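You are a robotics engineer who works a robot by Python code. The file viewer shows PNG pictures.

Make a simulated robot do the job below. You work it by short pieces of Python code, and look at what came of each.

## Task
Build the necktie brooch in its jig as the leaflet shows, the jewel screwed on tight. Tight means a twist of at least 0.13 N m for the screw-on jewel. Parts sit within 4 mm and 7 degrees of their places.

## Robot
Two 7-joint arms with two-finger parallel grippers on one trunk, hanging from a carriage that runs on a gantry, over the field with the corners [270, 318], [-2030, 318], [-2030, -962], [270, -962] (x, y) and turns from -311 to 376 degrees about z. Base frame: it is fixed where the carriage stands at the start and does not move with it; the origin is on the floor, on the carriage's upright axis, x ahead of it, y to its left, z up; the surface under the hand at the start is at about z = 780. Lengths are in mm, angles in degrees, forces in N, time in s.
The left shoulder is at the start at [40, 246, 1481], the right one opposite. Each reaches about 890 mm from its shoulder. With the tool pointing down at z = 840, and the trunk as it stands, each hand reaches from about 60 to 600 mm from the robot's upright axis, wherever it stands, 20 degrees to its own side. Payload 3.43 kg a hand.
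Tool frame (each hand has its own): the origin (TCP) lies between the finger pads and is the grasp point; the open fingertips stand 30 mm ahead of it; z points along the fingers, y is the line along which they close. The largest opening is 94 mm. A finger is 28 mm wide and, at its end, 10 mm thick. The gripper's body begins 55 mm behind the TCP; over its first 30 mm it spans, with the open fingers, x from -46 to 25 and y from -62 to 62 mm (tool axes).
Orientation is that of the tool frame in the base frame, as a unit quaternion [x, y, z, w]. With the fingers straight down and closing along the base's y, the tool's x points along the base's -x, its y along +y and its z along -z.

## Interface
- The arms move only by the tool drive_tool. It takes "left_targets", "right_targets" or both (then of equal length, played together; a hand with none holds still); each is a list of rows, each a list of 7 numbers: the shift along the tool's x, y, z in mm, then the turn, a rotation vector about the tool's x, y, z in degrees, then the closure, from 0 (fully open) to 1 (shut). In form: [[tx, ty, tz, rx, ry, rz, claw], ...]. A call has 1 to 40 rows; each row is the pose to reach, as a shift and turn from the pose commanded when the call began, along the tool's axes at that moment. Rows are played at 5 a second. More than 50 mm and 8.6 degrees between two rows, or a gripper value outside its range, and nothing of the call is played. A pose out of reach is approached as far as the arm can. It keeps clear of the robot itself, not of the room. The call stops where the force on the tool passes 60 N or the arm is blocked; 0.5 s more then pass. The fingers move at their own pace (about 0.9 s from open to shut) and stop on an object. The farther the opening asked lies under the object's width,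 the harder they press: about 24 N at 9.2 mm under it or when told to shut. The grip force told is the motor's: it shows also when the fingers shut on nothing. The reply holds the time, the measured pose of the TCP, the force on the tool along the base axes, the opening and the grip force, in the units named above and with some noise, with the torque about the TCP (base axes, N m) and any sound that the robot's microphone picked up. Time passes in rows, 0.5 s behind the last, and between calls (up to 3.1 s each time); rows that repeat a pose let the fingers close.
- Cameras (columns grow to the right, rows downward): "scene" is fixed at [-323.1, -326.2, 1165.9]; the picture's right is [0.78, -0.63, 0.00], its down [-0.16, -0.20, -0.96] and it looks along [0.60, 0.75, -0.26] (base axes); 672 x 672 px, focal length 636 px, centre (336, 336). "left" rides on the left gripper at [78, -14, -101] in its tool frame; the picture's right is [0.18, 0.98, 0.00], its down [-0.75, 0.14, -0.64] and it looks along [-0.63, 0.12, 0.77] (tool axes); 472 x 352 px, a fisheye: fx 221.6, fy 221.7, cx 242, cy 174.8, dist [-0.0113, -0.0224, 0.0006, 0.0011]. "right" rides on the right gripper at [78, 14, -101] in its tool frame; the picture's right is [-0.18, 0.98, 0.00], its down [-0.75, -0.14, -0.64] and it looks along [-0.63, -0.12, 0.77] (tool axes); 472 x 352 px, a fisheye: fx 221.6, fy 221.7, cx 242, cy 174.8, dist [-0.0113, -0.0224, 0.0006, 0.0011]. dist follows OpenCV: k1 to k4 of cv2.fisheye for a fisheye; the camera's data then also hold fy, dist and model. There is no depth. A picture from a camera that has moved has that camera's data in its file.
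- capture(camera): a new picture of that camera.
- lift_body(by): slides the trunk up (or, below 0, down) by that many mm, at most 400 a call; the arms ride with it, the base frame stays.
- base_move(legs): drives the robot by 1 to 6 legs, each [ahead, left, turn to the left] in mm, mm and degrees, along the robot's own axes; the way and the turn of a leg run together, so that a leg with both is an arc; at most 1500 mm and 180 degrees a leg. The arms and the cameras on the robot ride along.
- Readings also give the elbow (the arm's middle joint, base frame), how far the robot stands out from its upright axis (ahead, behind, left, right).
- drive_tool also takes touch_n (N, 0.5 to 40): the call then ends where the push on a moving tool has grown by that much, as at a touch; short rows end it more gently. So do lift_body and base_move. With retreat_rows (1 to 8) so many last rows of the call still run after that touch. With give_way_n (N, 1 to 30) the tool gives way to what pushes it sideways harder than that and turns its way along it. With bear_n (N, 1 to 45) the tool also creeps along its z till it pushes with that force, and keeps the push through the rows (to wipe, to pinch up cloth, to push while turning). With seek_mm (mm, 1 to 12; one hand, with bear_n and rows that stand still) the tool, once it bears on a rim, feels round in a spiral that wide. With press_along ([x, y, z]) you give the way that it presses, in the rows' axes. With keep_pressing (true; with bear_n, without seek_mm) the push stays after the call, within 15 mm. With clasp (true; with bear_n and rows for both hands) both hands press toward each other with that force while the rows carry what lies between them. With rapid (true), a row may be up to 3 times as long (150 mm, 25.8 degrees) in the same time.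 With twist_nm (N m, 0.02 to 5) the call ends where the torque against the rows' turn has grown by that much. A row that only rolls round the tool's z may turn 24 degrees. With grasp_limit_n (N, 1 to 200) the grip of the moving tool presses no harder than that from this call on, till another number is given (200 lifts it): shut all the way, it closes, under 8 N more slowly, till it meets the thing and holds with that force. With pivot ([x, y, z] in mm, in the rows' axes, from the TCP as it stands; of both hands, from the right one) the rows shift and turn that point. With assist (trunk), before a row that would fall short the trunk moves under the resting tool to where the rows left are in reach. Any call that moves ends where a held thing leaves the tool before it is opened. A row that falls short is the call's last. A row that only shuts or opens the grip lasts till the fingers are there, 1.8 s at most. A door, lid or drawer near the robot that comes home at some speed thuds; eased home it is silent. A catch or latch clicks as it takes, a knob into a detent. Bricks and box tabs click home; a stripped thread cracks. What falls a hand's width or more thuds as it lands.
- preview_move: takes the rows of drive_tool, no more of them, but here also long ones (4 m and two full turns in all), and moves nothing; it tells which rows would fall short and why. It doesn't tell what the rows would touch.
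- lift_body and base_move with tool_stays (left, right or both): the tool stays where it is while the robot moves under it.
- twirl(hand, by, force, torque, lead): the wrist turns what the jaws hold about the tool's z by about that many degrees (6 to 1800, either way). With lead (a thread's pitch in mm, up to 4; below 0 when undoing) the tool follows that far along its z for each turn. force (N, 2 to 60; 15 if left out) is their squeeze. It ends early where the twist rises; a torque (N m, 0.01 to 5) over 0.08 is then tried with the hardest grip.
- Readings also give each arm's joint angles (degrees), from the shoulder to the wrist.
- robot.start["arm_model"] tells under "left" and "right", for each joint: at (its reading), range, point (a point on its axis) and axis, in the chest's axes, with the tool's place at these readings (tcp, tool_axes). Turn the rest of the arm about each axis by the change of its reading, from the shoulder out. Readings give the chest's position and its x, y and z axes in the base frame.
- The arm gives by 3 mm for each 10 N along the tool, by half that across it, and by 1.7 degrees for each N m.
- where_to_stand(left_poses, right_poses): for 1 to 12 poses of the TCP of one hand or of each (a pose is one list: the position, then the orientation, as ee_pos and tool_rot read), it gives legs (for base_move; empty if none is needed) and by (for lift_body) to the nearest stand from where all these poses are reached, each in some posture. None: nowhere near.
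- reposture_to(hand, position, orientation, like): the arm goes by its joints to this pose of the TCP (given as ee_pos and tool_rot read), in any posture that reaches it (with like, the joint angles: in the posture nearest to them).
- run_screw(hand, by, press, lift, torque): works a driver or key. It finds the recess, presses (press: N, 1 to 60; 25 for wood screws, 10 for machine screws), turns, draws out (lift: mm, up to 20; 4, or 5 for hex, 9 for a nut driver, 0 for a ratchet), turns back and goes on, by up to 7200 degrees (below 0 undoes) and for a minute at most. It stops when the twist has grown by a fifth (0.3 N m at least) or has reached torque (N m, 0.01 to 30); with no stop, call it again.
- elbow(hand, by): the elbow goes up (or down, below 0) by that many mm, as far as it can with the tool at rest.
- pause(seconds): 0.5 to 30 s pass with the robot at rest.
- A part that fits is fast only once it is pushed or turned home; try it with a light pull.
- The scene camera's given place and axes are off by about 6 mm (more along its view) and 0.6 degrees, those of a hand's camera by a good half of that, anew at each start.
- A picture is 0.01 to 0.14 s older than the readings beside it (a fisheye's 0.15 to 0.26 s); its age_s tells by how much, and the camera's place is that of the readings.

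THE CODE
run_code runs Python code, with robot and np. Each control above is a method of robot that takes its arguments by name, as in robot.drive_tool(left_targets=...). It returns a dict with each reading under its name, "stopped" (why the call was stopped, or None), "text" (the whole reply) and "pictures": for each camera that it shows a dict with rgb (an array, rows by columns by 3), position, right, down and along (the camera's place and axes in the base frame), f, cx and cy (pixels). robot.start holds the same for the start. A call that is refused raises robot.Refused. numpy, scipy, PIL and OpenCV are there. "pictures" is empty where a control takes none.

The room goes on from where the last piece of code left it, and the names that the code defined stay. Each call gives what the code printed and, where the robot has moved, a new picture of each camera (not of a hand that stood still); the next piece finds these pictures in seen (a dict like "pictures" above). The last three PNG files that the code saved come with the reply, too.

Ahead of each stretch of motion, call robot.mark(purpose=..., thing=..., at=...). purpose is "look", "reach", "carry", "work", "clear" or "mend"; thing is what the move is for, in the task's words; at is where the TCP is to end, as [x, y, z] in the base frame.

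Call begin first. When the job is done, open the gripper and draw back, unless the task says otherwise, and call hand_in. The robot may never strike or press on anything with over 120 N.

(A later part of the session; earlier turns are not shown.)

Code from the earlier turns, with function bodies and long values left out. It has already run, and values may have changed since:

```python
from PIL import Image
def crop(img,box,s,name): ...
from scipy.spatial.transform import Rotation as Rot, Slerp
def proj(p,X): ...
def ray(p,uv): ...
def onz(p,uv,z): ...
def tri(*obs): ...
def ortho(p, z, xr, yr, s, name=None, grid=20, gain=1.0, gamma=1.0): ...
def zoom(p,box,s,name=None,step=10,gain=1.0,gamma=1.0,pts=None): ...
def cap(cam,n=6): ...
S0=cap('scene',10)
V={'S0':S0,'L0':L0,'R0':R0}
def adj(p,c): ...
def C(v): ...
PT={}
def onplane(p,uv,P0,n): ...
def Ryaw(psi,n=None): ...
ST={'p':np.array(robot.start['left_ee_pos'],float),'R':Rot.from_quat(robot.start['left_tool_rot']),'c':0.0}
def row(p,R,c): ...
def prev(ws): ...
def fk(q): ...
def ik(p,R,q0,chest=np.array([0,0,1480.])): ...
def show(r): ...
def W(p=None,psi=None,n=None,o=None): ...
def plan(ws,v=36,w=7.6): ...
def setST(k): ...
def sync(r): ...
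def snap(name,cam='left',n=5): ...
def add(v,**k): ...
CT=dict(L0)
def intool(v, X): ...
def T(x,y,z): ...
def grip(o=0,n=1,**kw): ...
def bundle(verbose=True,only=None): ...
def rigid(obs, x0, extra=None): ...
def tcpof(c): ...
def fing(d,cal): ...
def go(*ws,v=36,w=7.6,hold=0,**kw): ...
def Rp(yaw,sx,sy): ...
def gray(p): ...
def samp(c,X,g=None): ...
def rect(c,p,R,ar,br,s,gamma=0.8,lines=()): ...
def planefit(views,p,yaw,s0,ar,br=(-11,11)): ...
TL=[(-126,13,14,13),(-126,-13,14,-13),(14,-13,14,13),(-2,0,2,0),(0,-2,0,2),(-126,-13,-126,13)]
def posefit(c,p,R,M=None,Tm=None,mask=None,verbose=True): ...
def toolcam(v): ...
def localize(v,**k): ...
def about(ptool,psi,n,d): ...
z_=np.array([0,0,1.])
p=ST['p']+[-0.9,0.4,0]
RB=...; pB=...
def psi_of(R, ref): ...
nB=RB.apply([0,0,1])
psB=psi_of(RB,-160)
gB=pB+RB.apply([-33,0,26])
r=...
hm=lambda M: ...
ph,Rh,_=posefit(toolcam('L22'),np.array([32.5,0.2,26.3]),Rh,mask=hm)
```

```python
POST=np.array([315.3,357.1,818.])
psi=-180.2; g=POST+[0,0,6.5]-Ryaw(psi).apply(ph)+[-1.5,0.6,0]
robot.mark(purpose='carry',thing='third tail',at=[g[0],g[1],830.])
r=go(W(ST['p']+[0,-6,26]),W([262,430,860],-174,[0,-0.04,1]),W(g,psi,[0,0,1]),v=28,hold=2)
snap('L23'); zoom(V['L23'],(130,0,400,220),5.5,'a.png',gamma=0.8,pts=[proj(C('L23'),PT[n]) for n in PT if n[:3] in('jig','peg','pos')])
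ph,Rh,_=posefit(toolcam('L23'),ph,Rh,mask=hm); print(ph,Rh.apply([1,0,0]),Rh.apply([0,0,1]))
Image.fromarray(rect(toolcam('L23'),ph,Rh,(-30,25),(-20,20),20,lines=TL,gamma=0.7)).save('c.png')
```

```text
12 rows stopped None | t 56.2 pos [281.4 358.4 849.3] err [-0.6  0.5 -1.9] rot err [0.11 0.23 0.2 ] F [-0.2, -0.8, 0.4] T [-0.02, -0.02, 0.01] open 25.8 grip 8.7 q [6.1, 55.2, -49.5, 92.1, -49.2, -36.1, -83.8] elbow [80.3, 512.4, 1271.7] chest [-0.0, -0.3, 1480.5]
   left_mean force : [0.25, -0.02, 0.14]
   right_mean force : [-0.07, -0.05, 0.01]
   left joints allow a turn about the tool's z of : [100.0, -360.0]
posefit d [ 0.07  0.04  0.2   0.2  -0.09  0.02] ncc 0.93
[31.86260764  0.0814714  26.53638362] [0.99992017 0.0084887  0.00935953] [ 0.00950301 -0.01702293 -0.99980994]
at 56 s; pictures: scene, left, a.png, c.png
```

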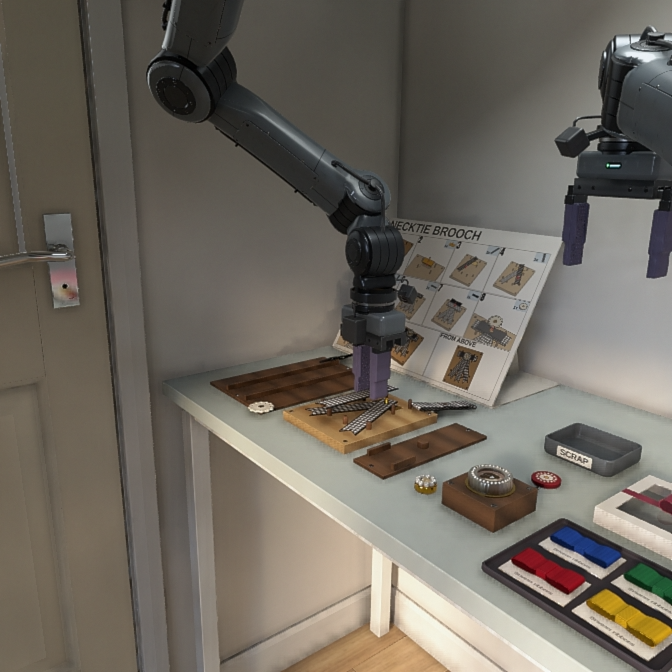

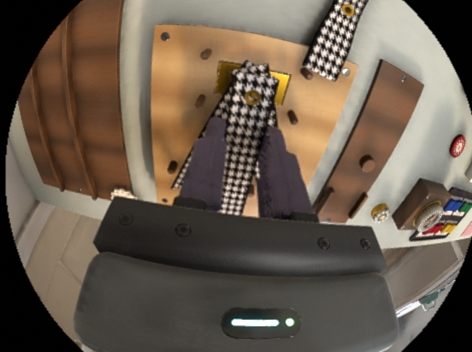

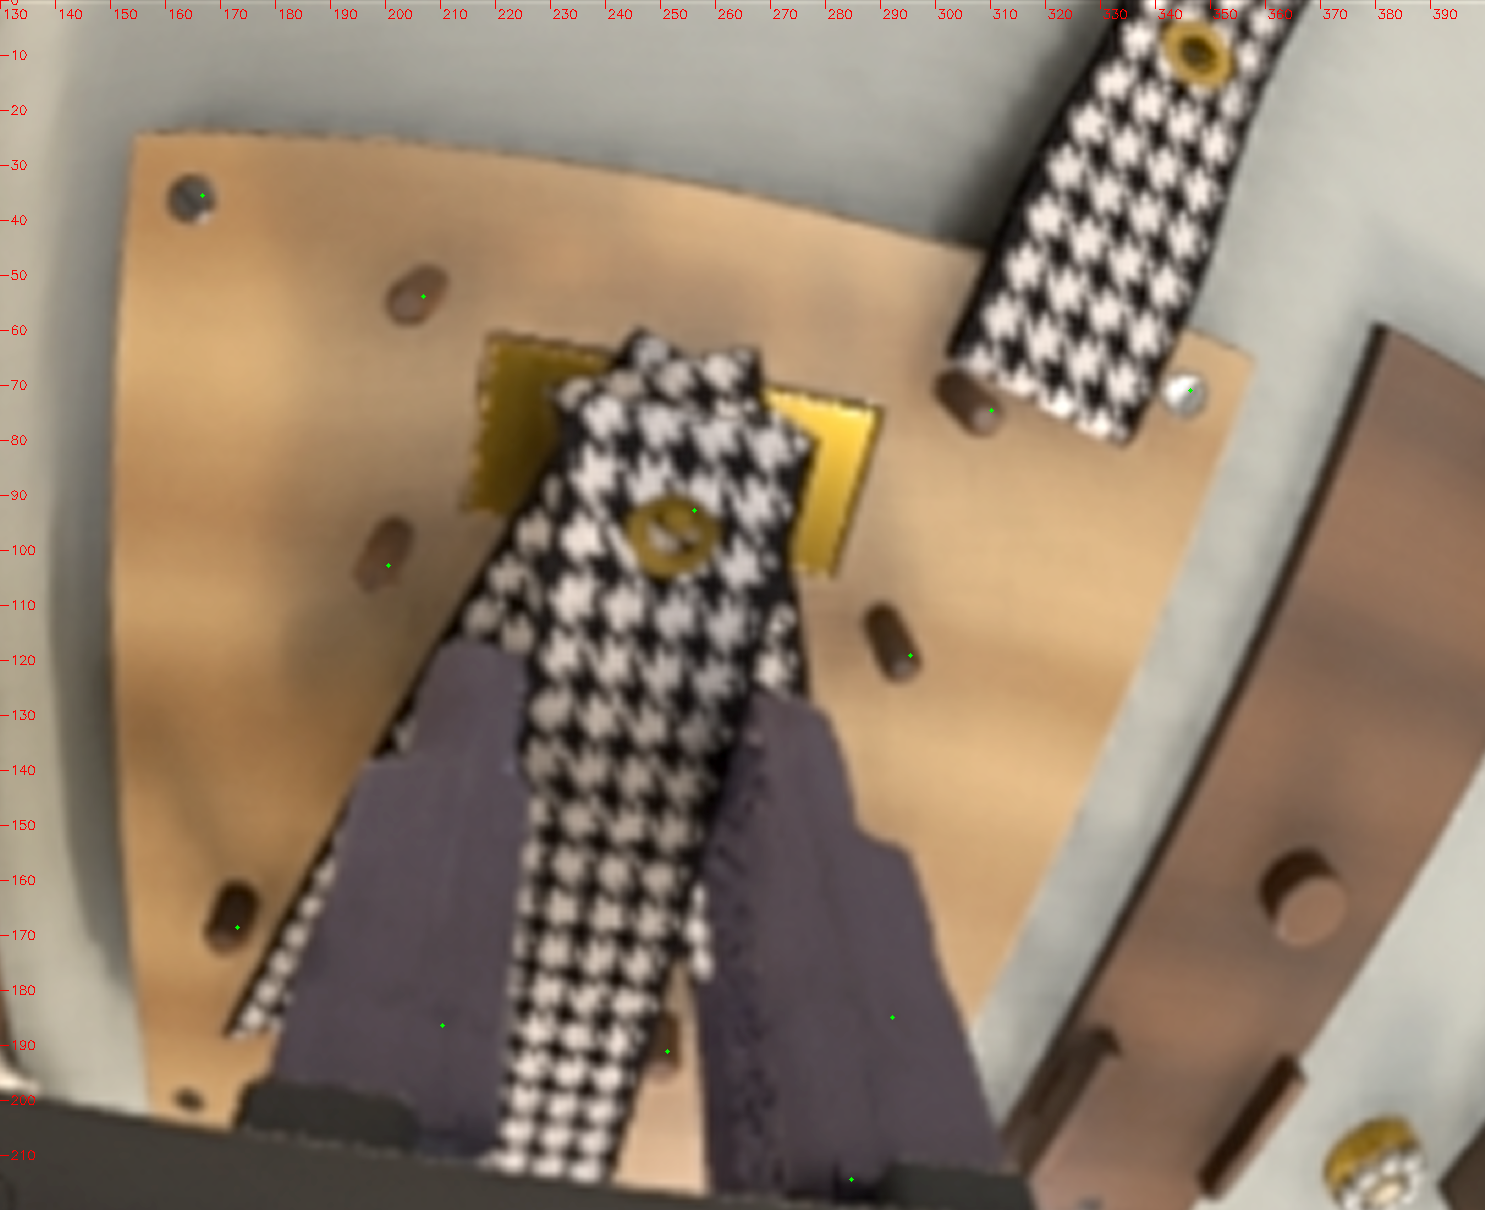

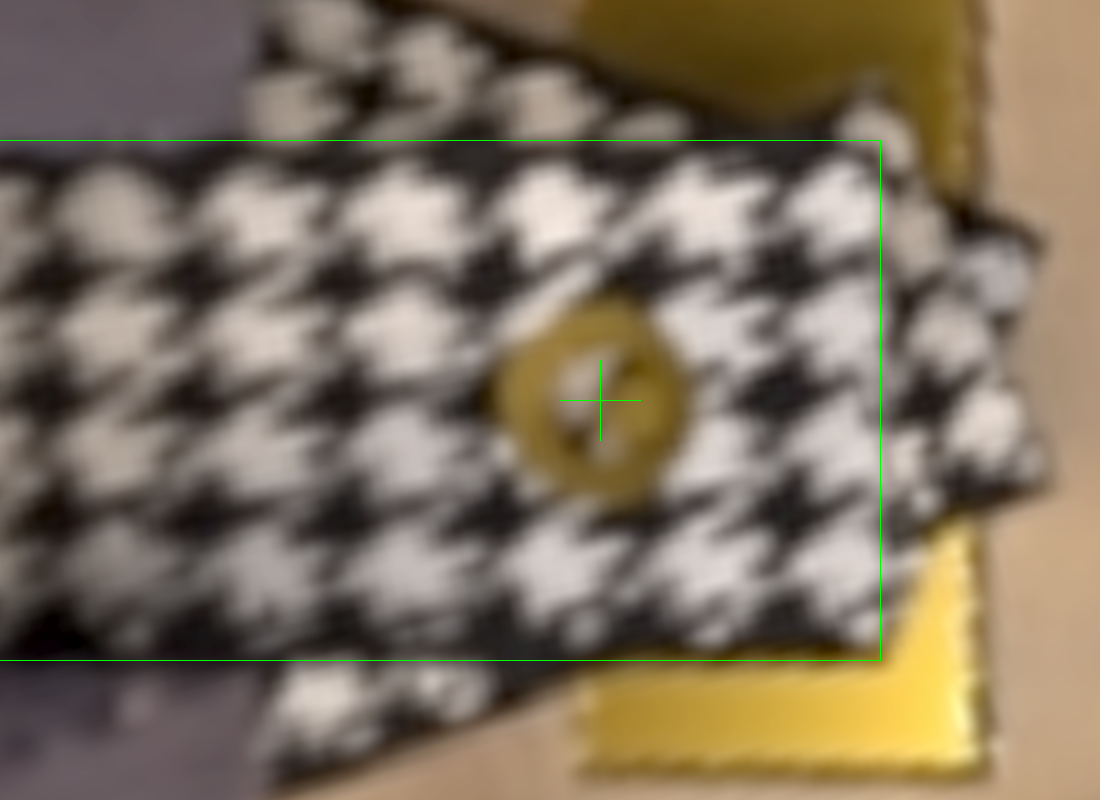

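```python
pt_,Rt_=localize('L23',jig_scr_fl=(164.8,36),pegH_top=(203.9,55.2),pegF_top=(197.7,104.3),pegE_top=(293.8,121),pegG_top=(308.7,75.7),jig_scr_fr=(345.4,71.7),cb_hole=(347.7,9.7))
e=pt_+Rt_.apply(ph); print('eyelet',e,'post',POST)
Rw=Rt_*Rh
for n in ['pegB_top','pegC_top','pegE_top']: print(n,Rw.inv().apply(PT[n]-POST).round(1))
q=[onz(C('L23'),uv,794).round(1) for uv in [(218.8,61),(214.2,92.3),(290.3,73.8),(282,105.2)]]; print(q,np.mean(q,0))
print('post seen',onz(C('L23'),proj(C(CT),ph+Rh.apply([2.5,-0.1,0])),817.6))
```

```text
L23 vc [ 1.35 -1.24  1.02  0.07  0.1  -0.11] res [-0.   0.3 -0.5  0.4  0.  -0.3 -0.1 -0.   0.3 -0.1  0.4 -0.3 -0.1  0.1] tcp [282.7 357.9 848.1] -reading [ 1.3 -0.5 -1.2] -cmd [ 0.7 -0.  -3.1] rot-cmd [0.04 0.07 0.43]
eyelet [314.4949637  357.96288138 821.52964953] post [315.3 357.1 818. ]
pegB_top [-96.7 -18.2 -15.7]
pegC_top [-97.2  19.8 -14.5]
pegE_top [-16.5 -33.5 -10.9]
[array([327.8, 382.8, 794. ]), array([303.8, 382.6, 794. ]), array([328.6, 332.1, 794. ]), array([303.2, 331.5, 794. ])] [315.85 357.25 794.  ]
post seen [315.70260584 357.41688566 817.6       ]
at 56 s; pictures: none, as the robot has not moved
```

```python
POST=np.array([315.5,357.2,818.])
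d=np.array([1.0,-0.7,0]); ps=ST['psi']-0.45
r=go(about(ph,ps,z_,d+[0,0,-0.3]),about(ph,ps,z_,d+[0,0,-18.8]),v=2.4,touch_n=2.2)
snap('L24'); zoom(V['L24'],(130,0,400,220),5.5,'a.png',gamma=0.8)
ph,Rh,_=posefit(toolcam('L24'),ph,Rh,mask=hm); print(ph,Rh.apply([1,0,0]),Rh.apply([0,0,1]))
V['S12']=cap('scene',6); zoom(V['S12'],(290,365,490,445),8,'b.png',gamma=0.8)
```

```text
10 rows stopped stopped in row 4 (left hand): the force on the tool changed by as much as was asked; the commanded pose now lies on the row's line, as far along as the tool got | t 57.6 pos [284.1 357.  848.3] err [ 1.1 -0.5 -0. ] rot err [0.   0.   0.08] F [0.2, -0.7, 0.6] T [0.01, 0.0, 0.0] open 25.8 grip 8.2 q [6.6, 54.7, -49.8, 91.6, -49.2, -36.2, -84.4] elbow [82.8, 507.3, 1265.6] chest [-0.0, -0.4, 1480.5]
   left joints allow a turn about the tool's z of : [100.0, -360.0]
   stopped in row 4 (left hand) : the force on the tool changed by as much as was asked; the commanded pose now lies on the row's line, as far along as the tool got
posefit d [ 0.   -0.05  1.05  0.16 -1.31 -0.08] ncc 0.931
[31.87225909  0.11549061 25.48379602] [ 0.99986364  0.00948038 -0.01352155] [-0.0133837  -0.01445585 -0.99980593]
at 58 s; pictures: scene, a.png, b.png
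```

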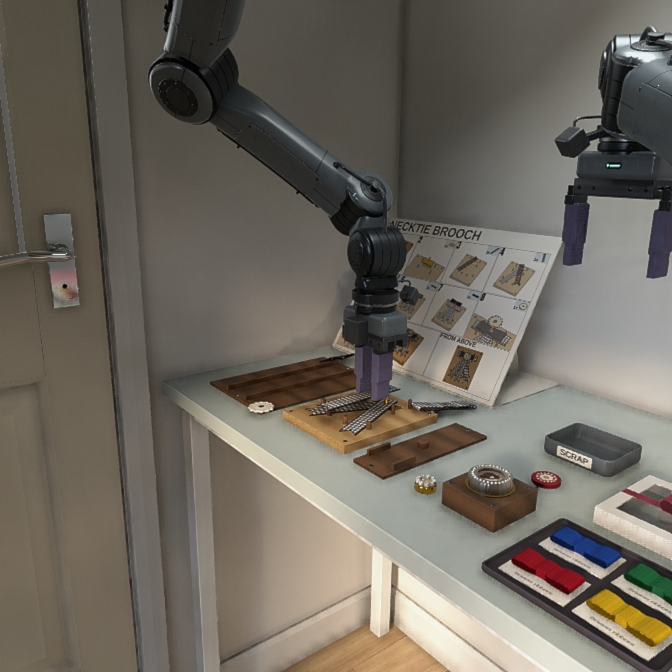

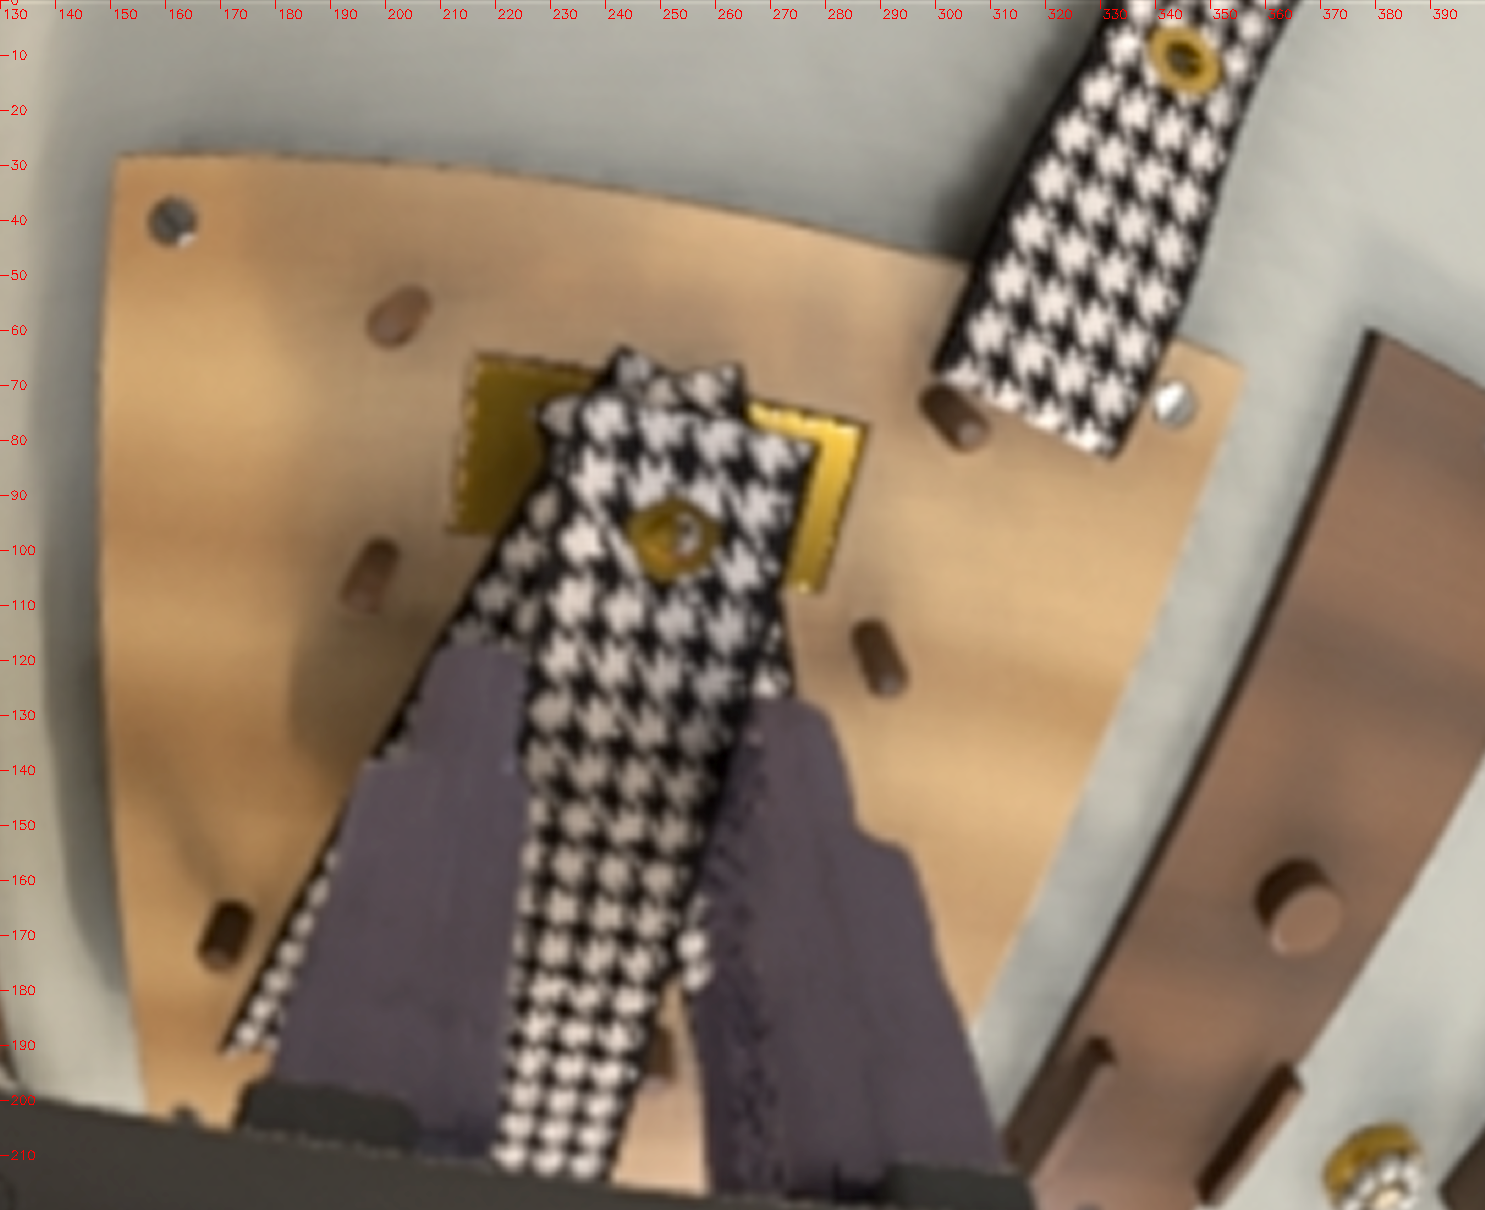

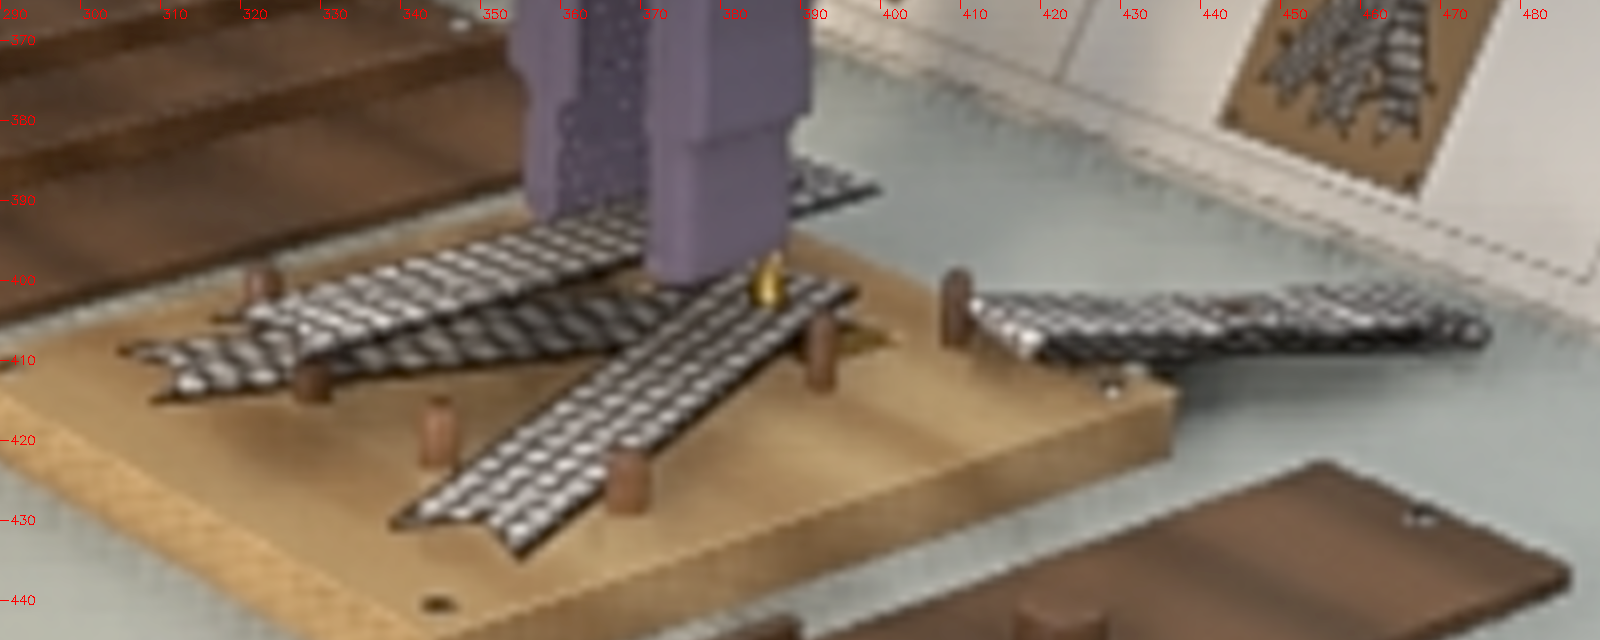

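```python
pt_,Rt_=localize('L24',jig_scr_fl=(161.5,40),pegH_top=(200.6,59.2),pegF_top=(195.6,108.2),pegE_top=(291.5,123.5),pegG_top=(306.2,78.3),jig_scr_fr=(343.3,73.4),cb_hole=(345.2,11))
e=pt_+Rt_.apply(ph); print('eyelet',e,'post',POST)
q=[onz(C('L24'),uv,794).round(1) for uv in [(216,64.7),(211.6,96.3),(287.3,76.7),(279.4,108.2)]]; print(q,np.mean(q,0))
Image.fromarray(rect(toolcam('L24'),ph,Rh,(-20,20),(-15,15),25,lines=TL,gamma=0.7)).save('c.png')
```

```text
L24 vc [-0.16 -0.55 -1.18  0.08  0.02 -0.09] res [ 0.1  0.3 -0.4  0.3  0.1  0.  -0.1 -0.3 -0.  -0.1  0.5 -0.4 -0.2  0.1] tcp [285.  356.8 847. ] -reading [ 0.9 -0.2 -1.3] -cmd [ 2.  -0.7 -1.3] rot-cmd [-0.02  0.09  0.38]
eyelet [316.84309345 356.52083949 821.44765472] post [315.5 357.2 818. ]
[array([327.6, 382.7, 794. ]), array([303.3, 382.7, 794. ]), array([328.3, 332.3, 794. ]), array([302.9, 331.7, 794. ])] [315.525 357.35  794.   ]
at 58 s; pictures: c.png
```

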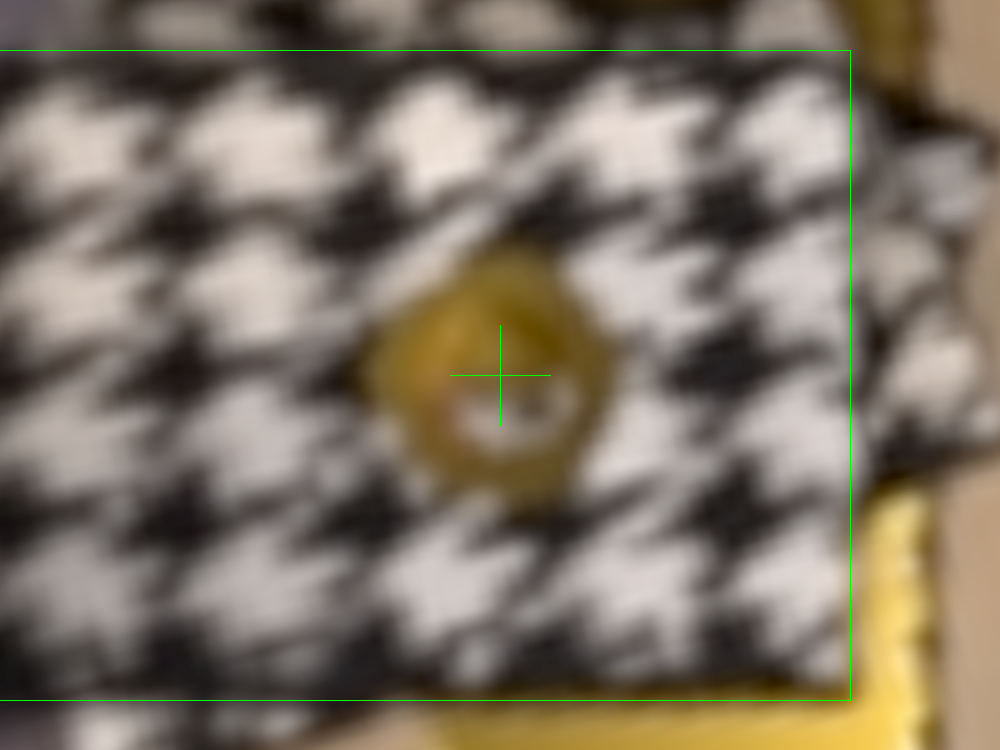

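```python
POST=np.array([315.5,357.3,818.])
p=ST['p']+[-1.1,0.9,0]
r=go(W(p+[0,0,0.4]),W(p+[0,0,-0.4]),W(p+[0,0,-17.2]),v=2.2,touch_n=2.2)
snap('L25'); zoom(V['L25'],(130,0,400,220),5.5,'a.png',gamma=0.8)
ph,Rh,_=posefit(toolcam('L25'),ph,Rh,mask=hm); print(ph,Rh.apply([1,0,0]),Rh.apply([0,0,1]))
V['S12']=cap('scene',6); zoom(V['S12'],(290,365,490,445),8,'b.png',gamma=0.8)
```

```text
10 rows stopped None | t 60.0 pos [281.6 359.4 830.7] err [-0.3  1.  -0.4] rot err [0.   0.   0.08] F [-0.4, -0.6, 0.3] T [-0.01, 0.01, -0.03] open 25.8 grip 8.6 q [6.6, 53.2, -50.8, 88.3, -46.7, -35.4, -87.1] elbow [86.3, 504.3, 1262.8] chest [-0.0, -0.4, 1480.5]
   left joints allow a turn about the tool's z of : [100.0, -360.0]
posefit d [ 0.   -0.   -0.02 -0.02  0.02 -0.  ] ncc 0.93
[31.87285975  0.11695443 25.50218697] [ 0.99986686  0.0095537  -0.01322859] [-0.01308672 -0.01476308 -0.99980538]
at 60 s; pictures: scene, left, a.png, b.png
```

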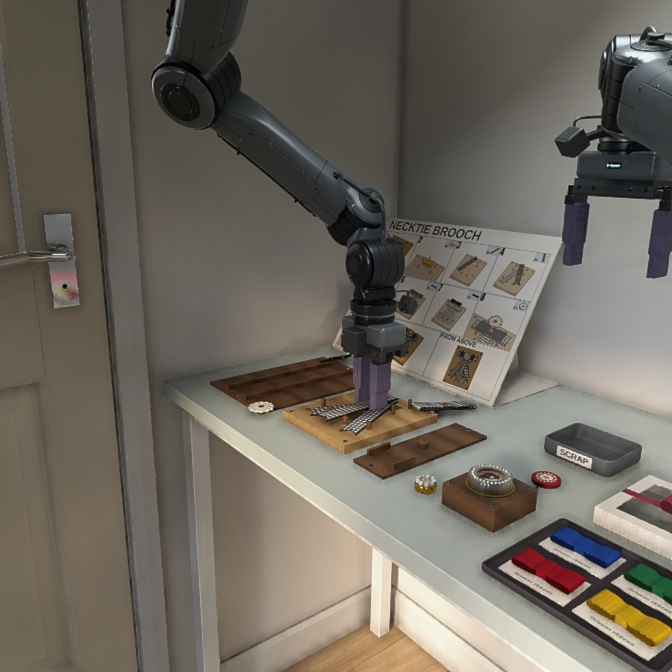

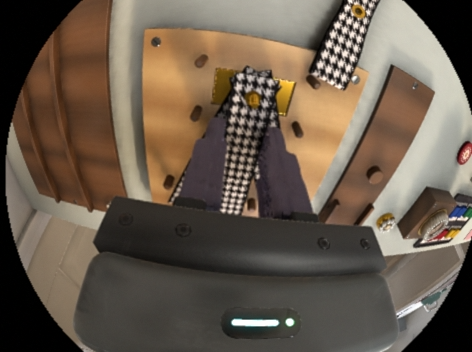

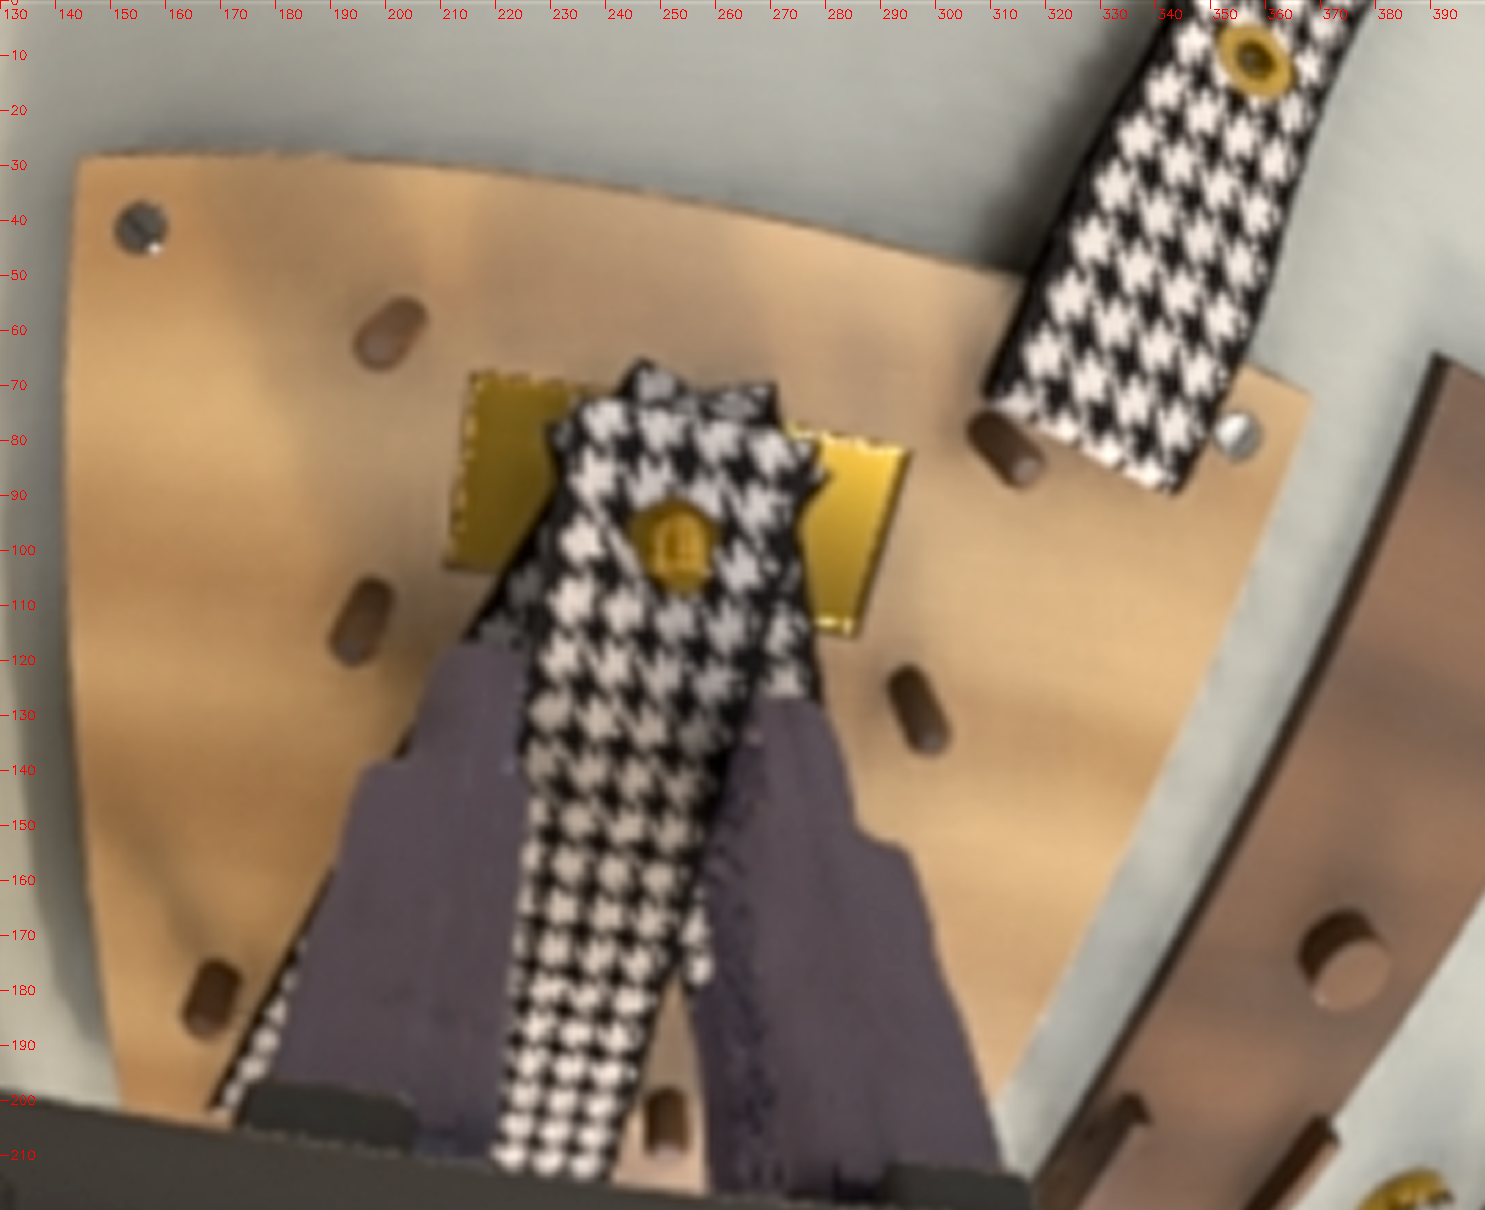

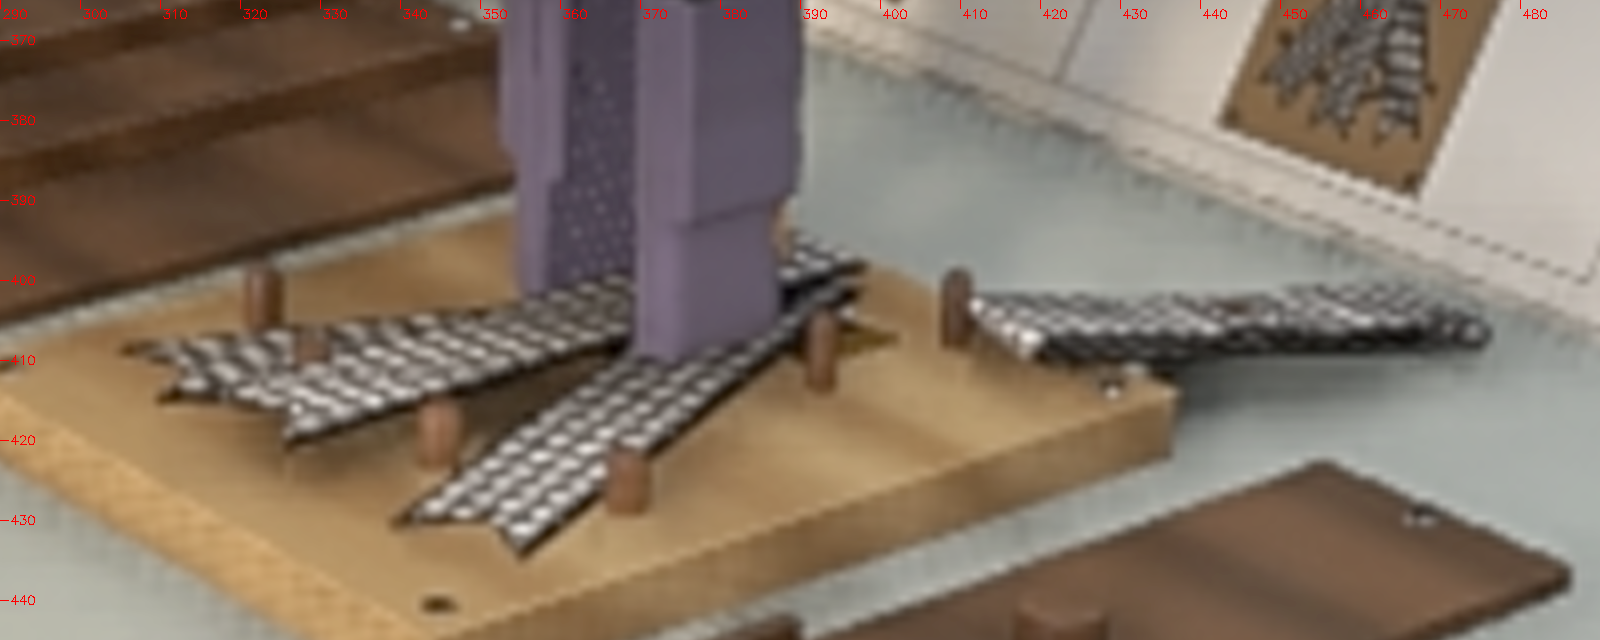

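```python
localize('L25',jig_scr_fl=(155.7,41.2),pegH_top=(198.6,63.6),pegF_top=(193.8,117.8),pegE_top=(299.3,134.5),pegG_top=(316.5,85),jig_scr_fr=(355,79.2),cb_hole=(358.1,11.2))
bundle(False)
print(PT['cb_hole'],PT['post'])
p1,R1=planefit(['L19','L20','L23','L25','L4'],PT['cb_hole'],-7,(0.18,0),(-48,-10),(-9,9))
p2,R2=planefit(['L19','L20','R0'],PT['cb_hole'],-7,(0.05,0),(10,45),(-9,9))
BL=[(-55,13,55,13),(-55,-13,55,-13),(55,-13,55,13),(-55,-13,-55,13),(-2,0,2,0),(0,-2,0,2)]
Image.fromarray(np.vstack([np.hstack([rect(C(v),p1,R1,(-65,0),(-20,20),7,lines=BL),rect(C(v),p2,R2,(0,65),(-20,20),7,lines=BL)]) for v in ['L19','L25','L4','R0']])).save('a.png')
# side view of the bow from the scene camera, on its near side plane
Rs=Rot.from_euler('z',-7,degrees=True)*Rot.from_euler('x',90,degrees=True)
Image.fromarray(np.vstack([rect(C(v),PT['cb_hole']+Rot.from_euler('z',-7,degrees=True).apply([0,s,0]),Rs,(-70,70),(-20,20),9,lines=[(-70,0,70,0),(0,-20,0,20)],gamma=0.55) for v,s in [('S0',-12),('R0',-12),('L2',12)]])).save('b.png')
zoom(S0,(400,392,485,418),16,'c.png',gamma=0.55)
```

```text
L25 vc [ 0.36 -0.74  0.21  0.04  0.08 -0.07] res [ 0.2  0.5 -0.5  1.  -0.  -0.2  0.  -0.3 -0.1 -0.3  0.7 -0.8 -0.3  0.2] tcp [284.1 358.6 830.5] -reading [ 2.5 -0.8 -0.2] -cmd [ 2.2  0.3 -0.6] rot-cmd [-0.03  0.05  0.3 ]
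scene [ 2.36 -0.24 -2.49 -0.47 -0.66 -0.73] +- [2.22 1.9  2.54 0.1  0.12 0.11]
left [ 0.1   0.86  0.59 -0.18 -0.15 -0.03] +- [0.31 0.4  0.41 0.11 0.11 0.1 ]
[390.20696962 304.53243784 794.70500848] [314.88171665 357.11442877 817.28671693]
dz -1.54 slopes 0.182 -0.011 ncc 0.9492978180295706
dz -2.11 slopes 0.102 0.013 ncc 0.807454712983303
at 60 s; pictures: a.png, b.png, c.png
```

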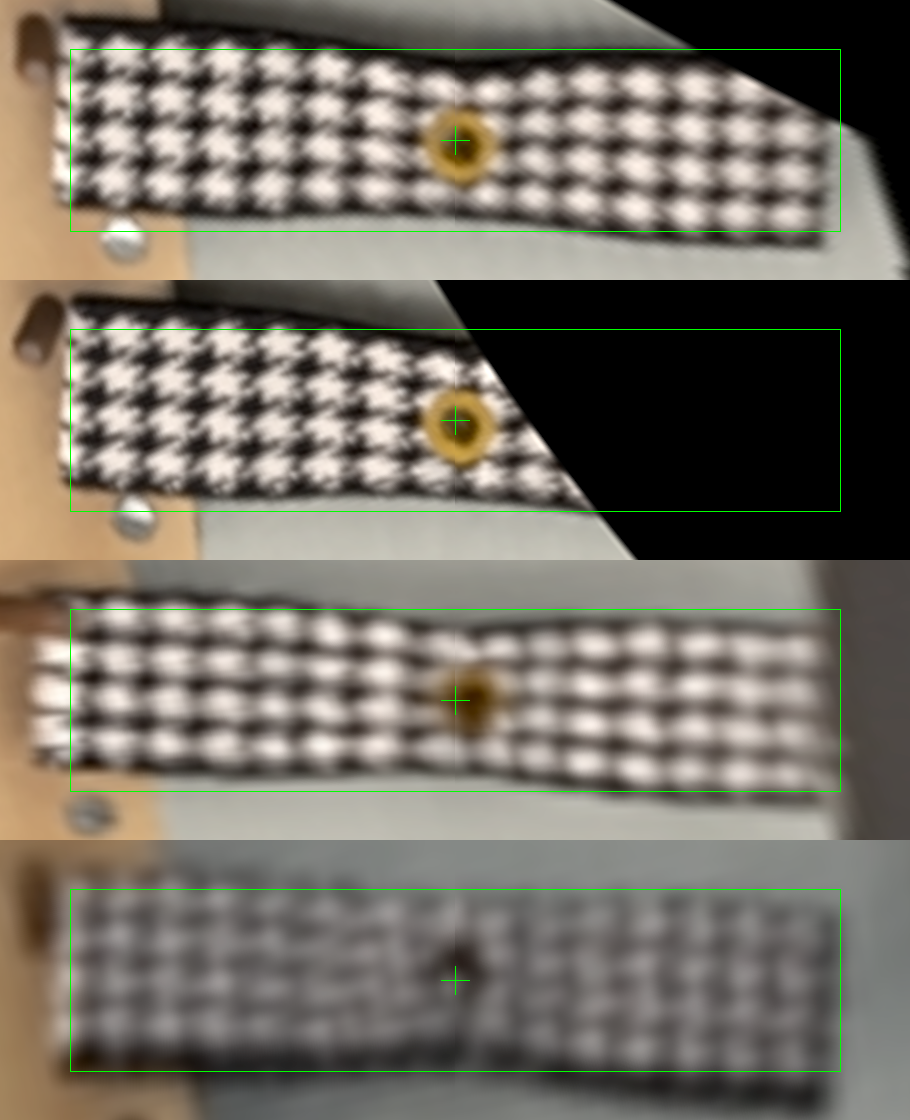

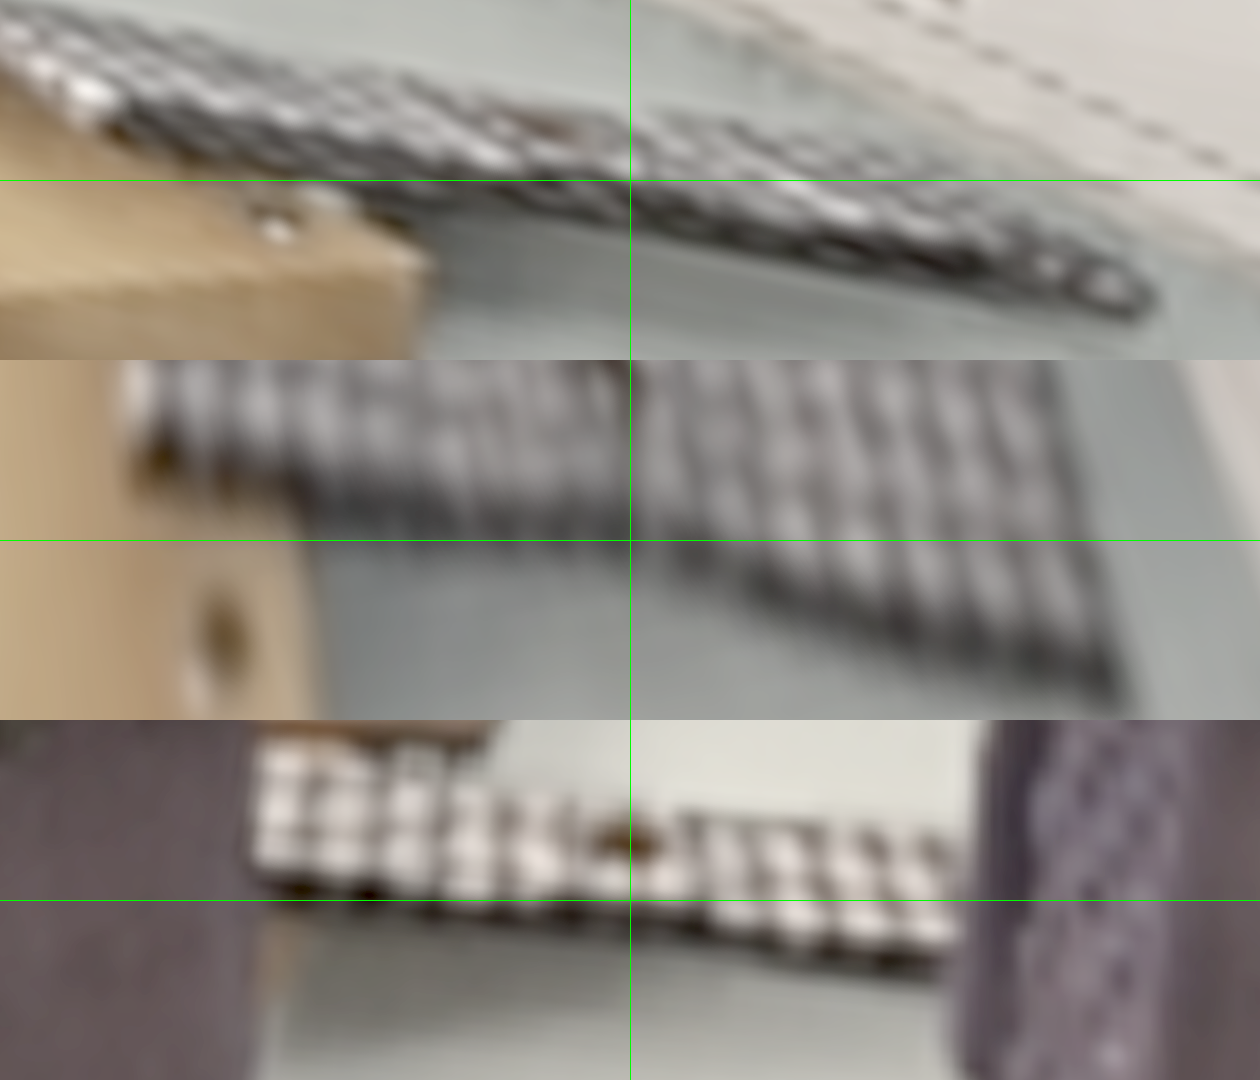

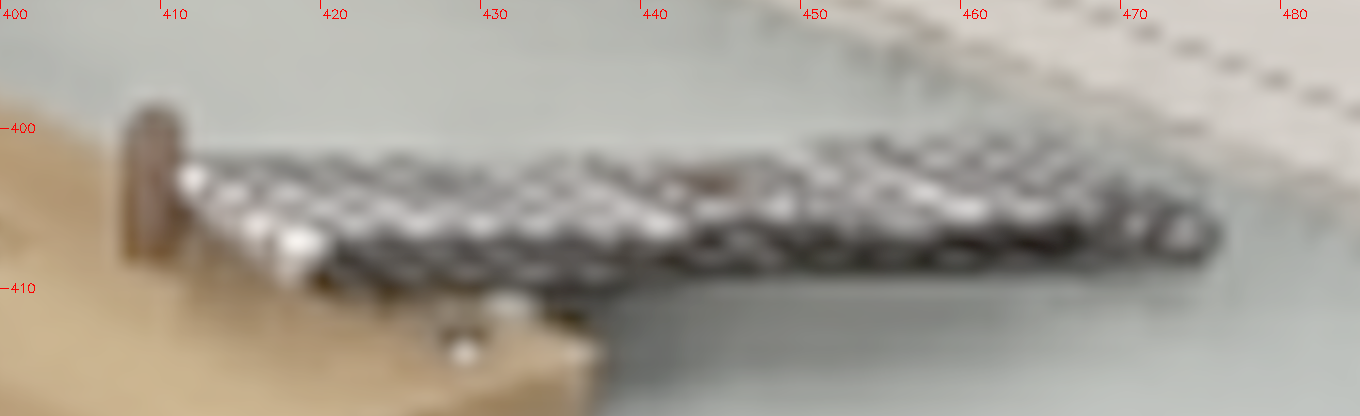

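```python
pK=PT['cb_hole']+[0,0,-0.4]; RK=Rp(-9.7,0.148,0.0); nK=RK.apply([0,0,1]); psK=psi_of(RK,-190); gK=pK+nK*24.3
robot.mark(purpose='clear',thing='third tail',at=[282,358,858])
r=grip(34)
robot.mark(purpose='reach',thing='check bow',at=gK.tolist())
r=go(W(ST['p']+[1,0,28]),W([345,330,866],-185,[0.07,0,1]),W(gK+nK*19+[-1.5,0.3,0.5],psK,nK,o=38),v=24,hold=3)
snap('L26')
zoom(V['L26'],(100,0,400,220),5,'a.png',gamma=0.8,pts=[proj(C('L26'),PT[n]) for n in PT if n[:3] in('jig','peg','cb_','sb_')])
V['S13']=cap('scene',6); zoom(V['S13'],(290,365,440,445),10,'b.png',gamma=0.8)
```

```text
stopped None | t 61.0 pos [281.5 359.3 830.6] err [-0.4  0.9 -0.5] rot err [0.   0.   0.08] F [0.4, 0.1, -0.1] T [0.01, -0.03, -0.02] open 36.5 grip 0.1 q [6.6, 53.2, -50.8, 88.3, -46.6, -35.4, -87.1] elbow [86.3, 504.3, 1262.8] chest [-0.0, -0.4, 1480.5]
   left_mean force : [0.08, -0.36, 0.2]
   right_mean force : [-0.1, 0.35, -0.12]
   left joints allow a turn about the tool's z of : [100.0, -360.0]
11 rows stopped None | t 63.3 pos [394.1 304.5 839.2] err [-0.9 -0.3  1.6] rot err [ 0.25 -0.04  0.02] F [-0.4, 0.4, 0.8] T [0.0, -0.03, 0.01] open 37.0 grip 0.1 q [29.2, 34.0, -54.1, 61.6, -67.6, -35.5, -93.0] elbow [198.7, 414.0, 1230.7] chest [-0.0, -0.4, 1480.5]
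   left_mean force : [0.09, 0.06, -0.42]
   right_mean force : [0.17, 0.04, 0.27]
   left joints allow a turn about the tool's z of : [120.0, -360.0]
at 63 s; pictures: scene, left, a.png, b.png
```

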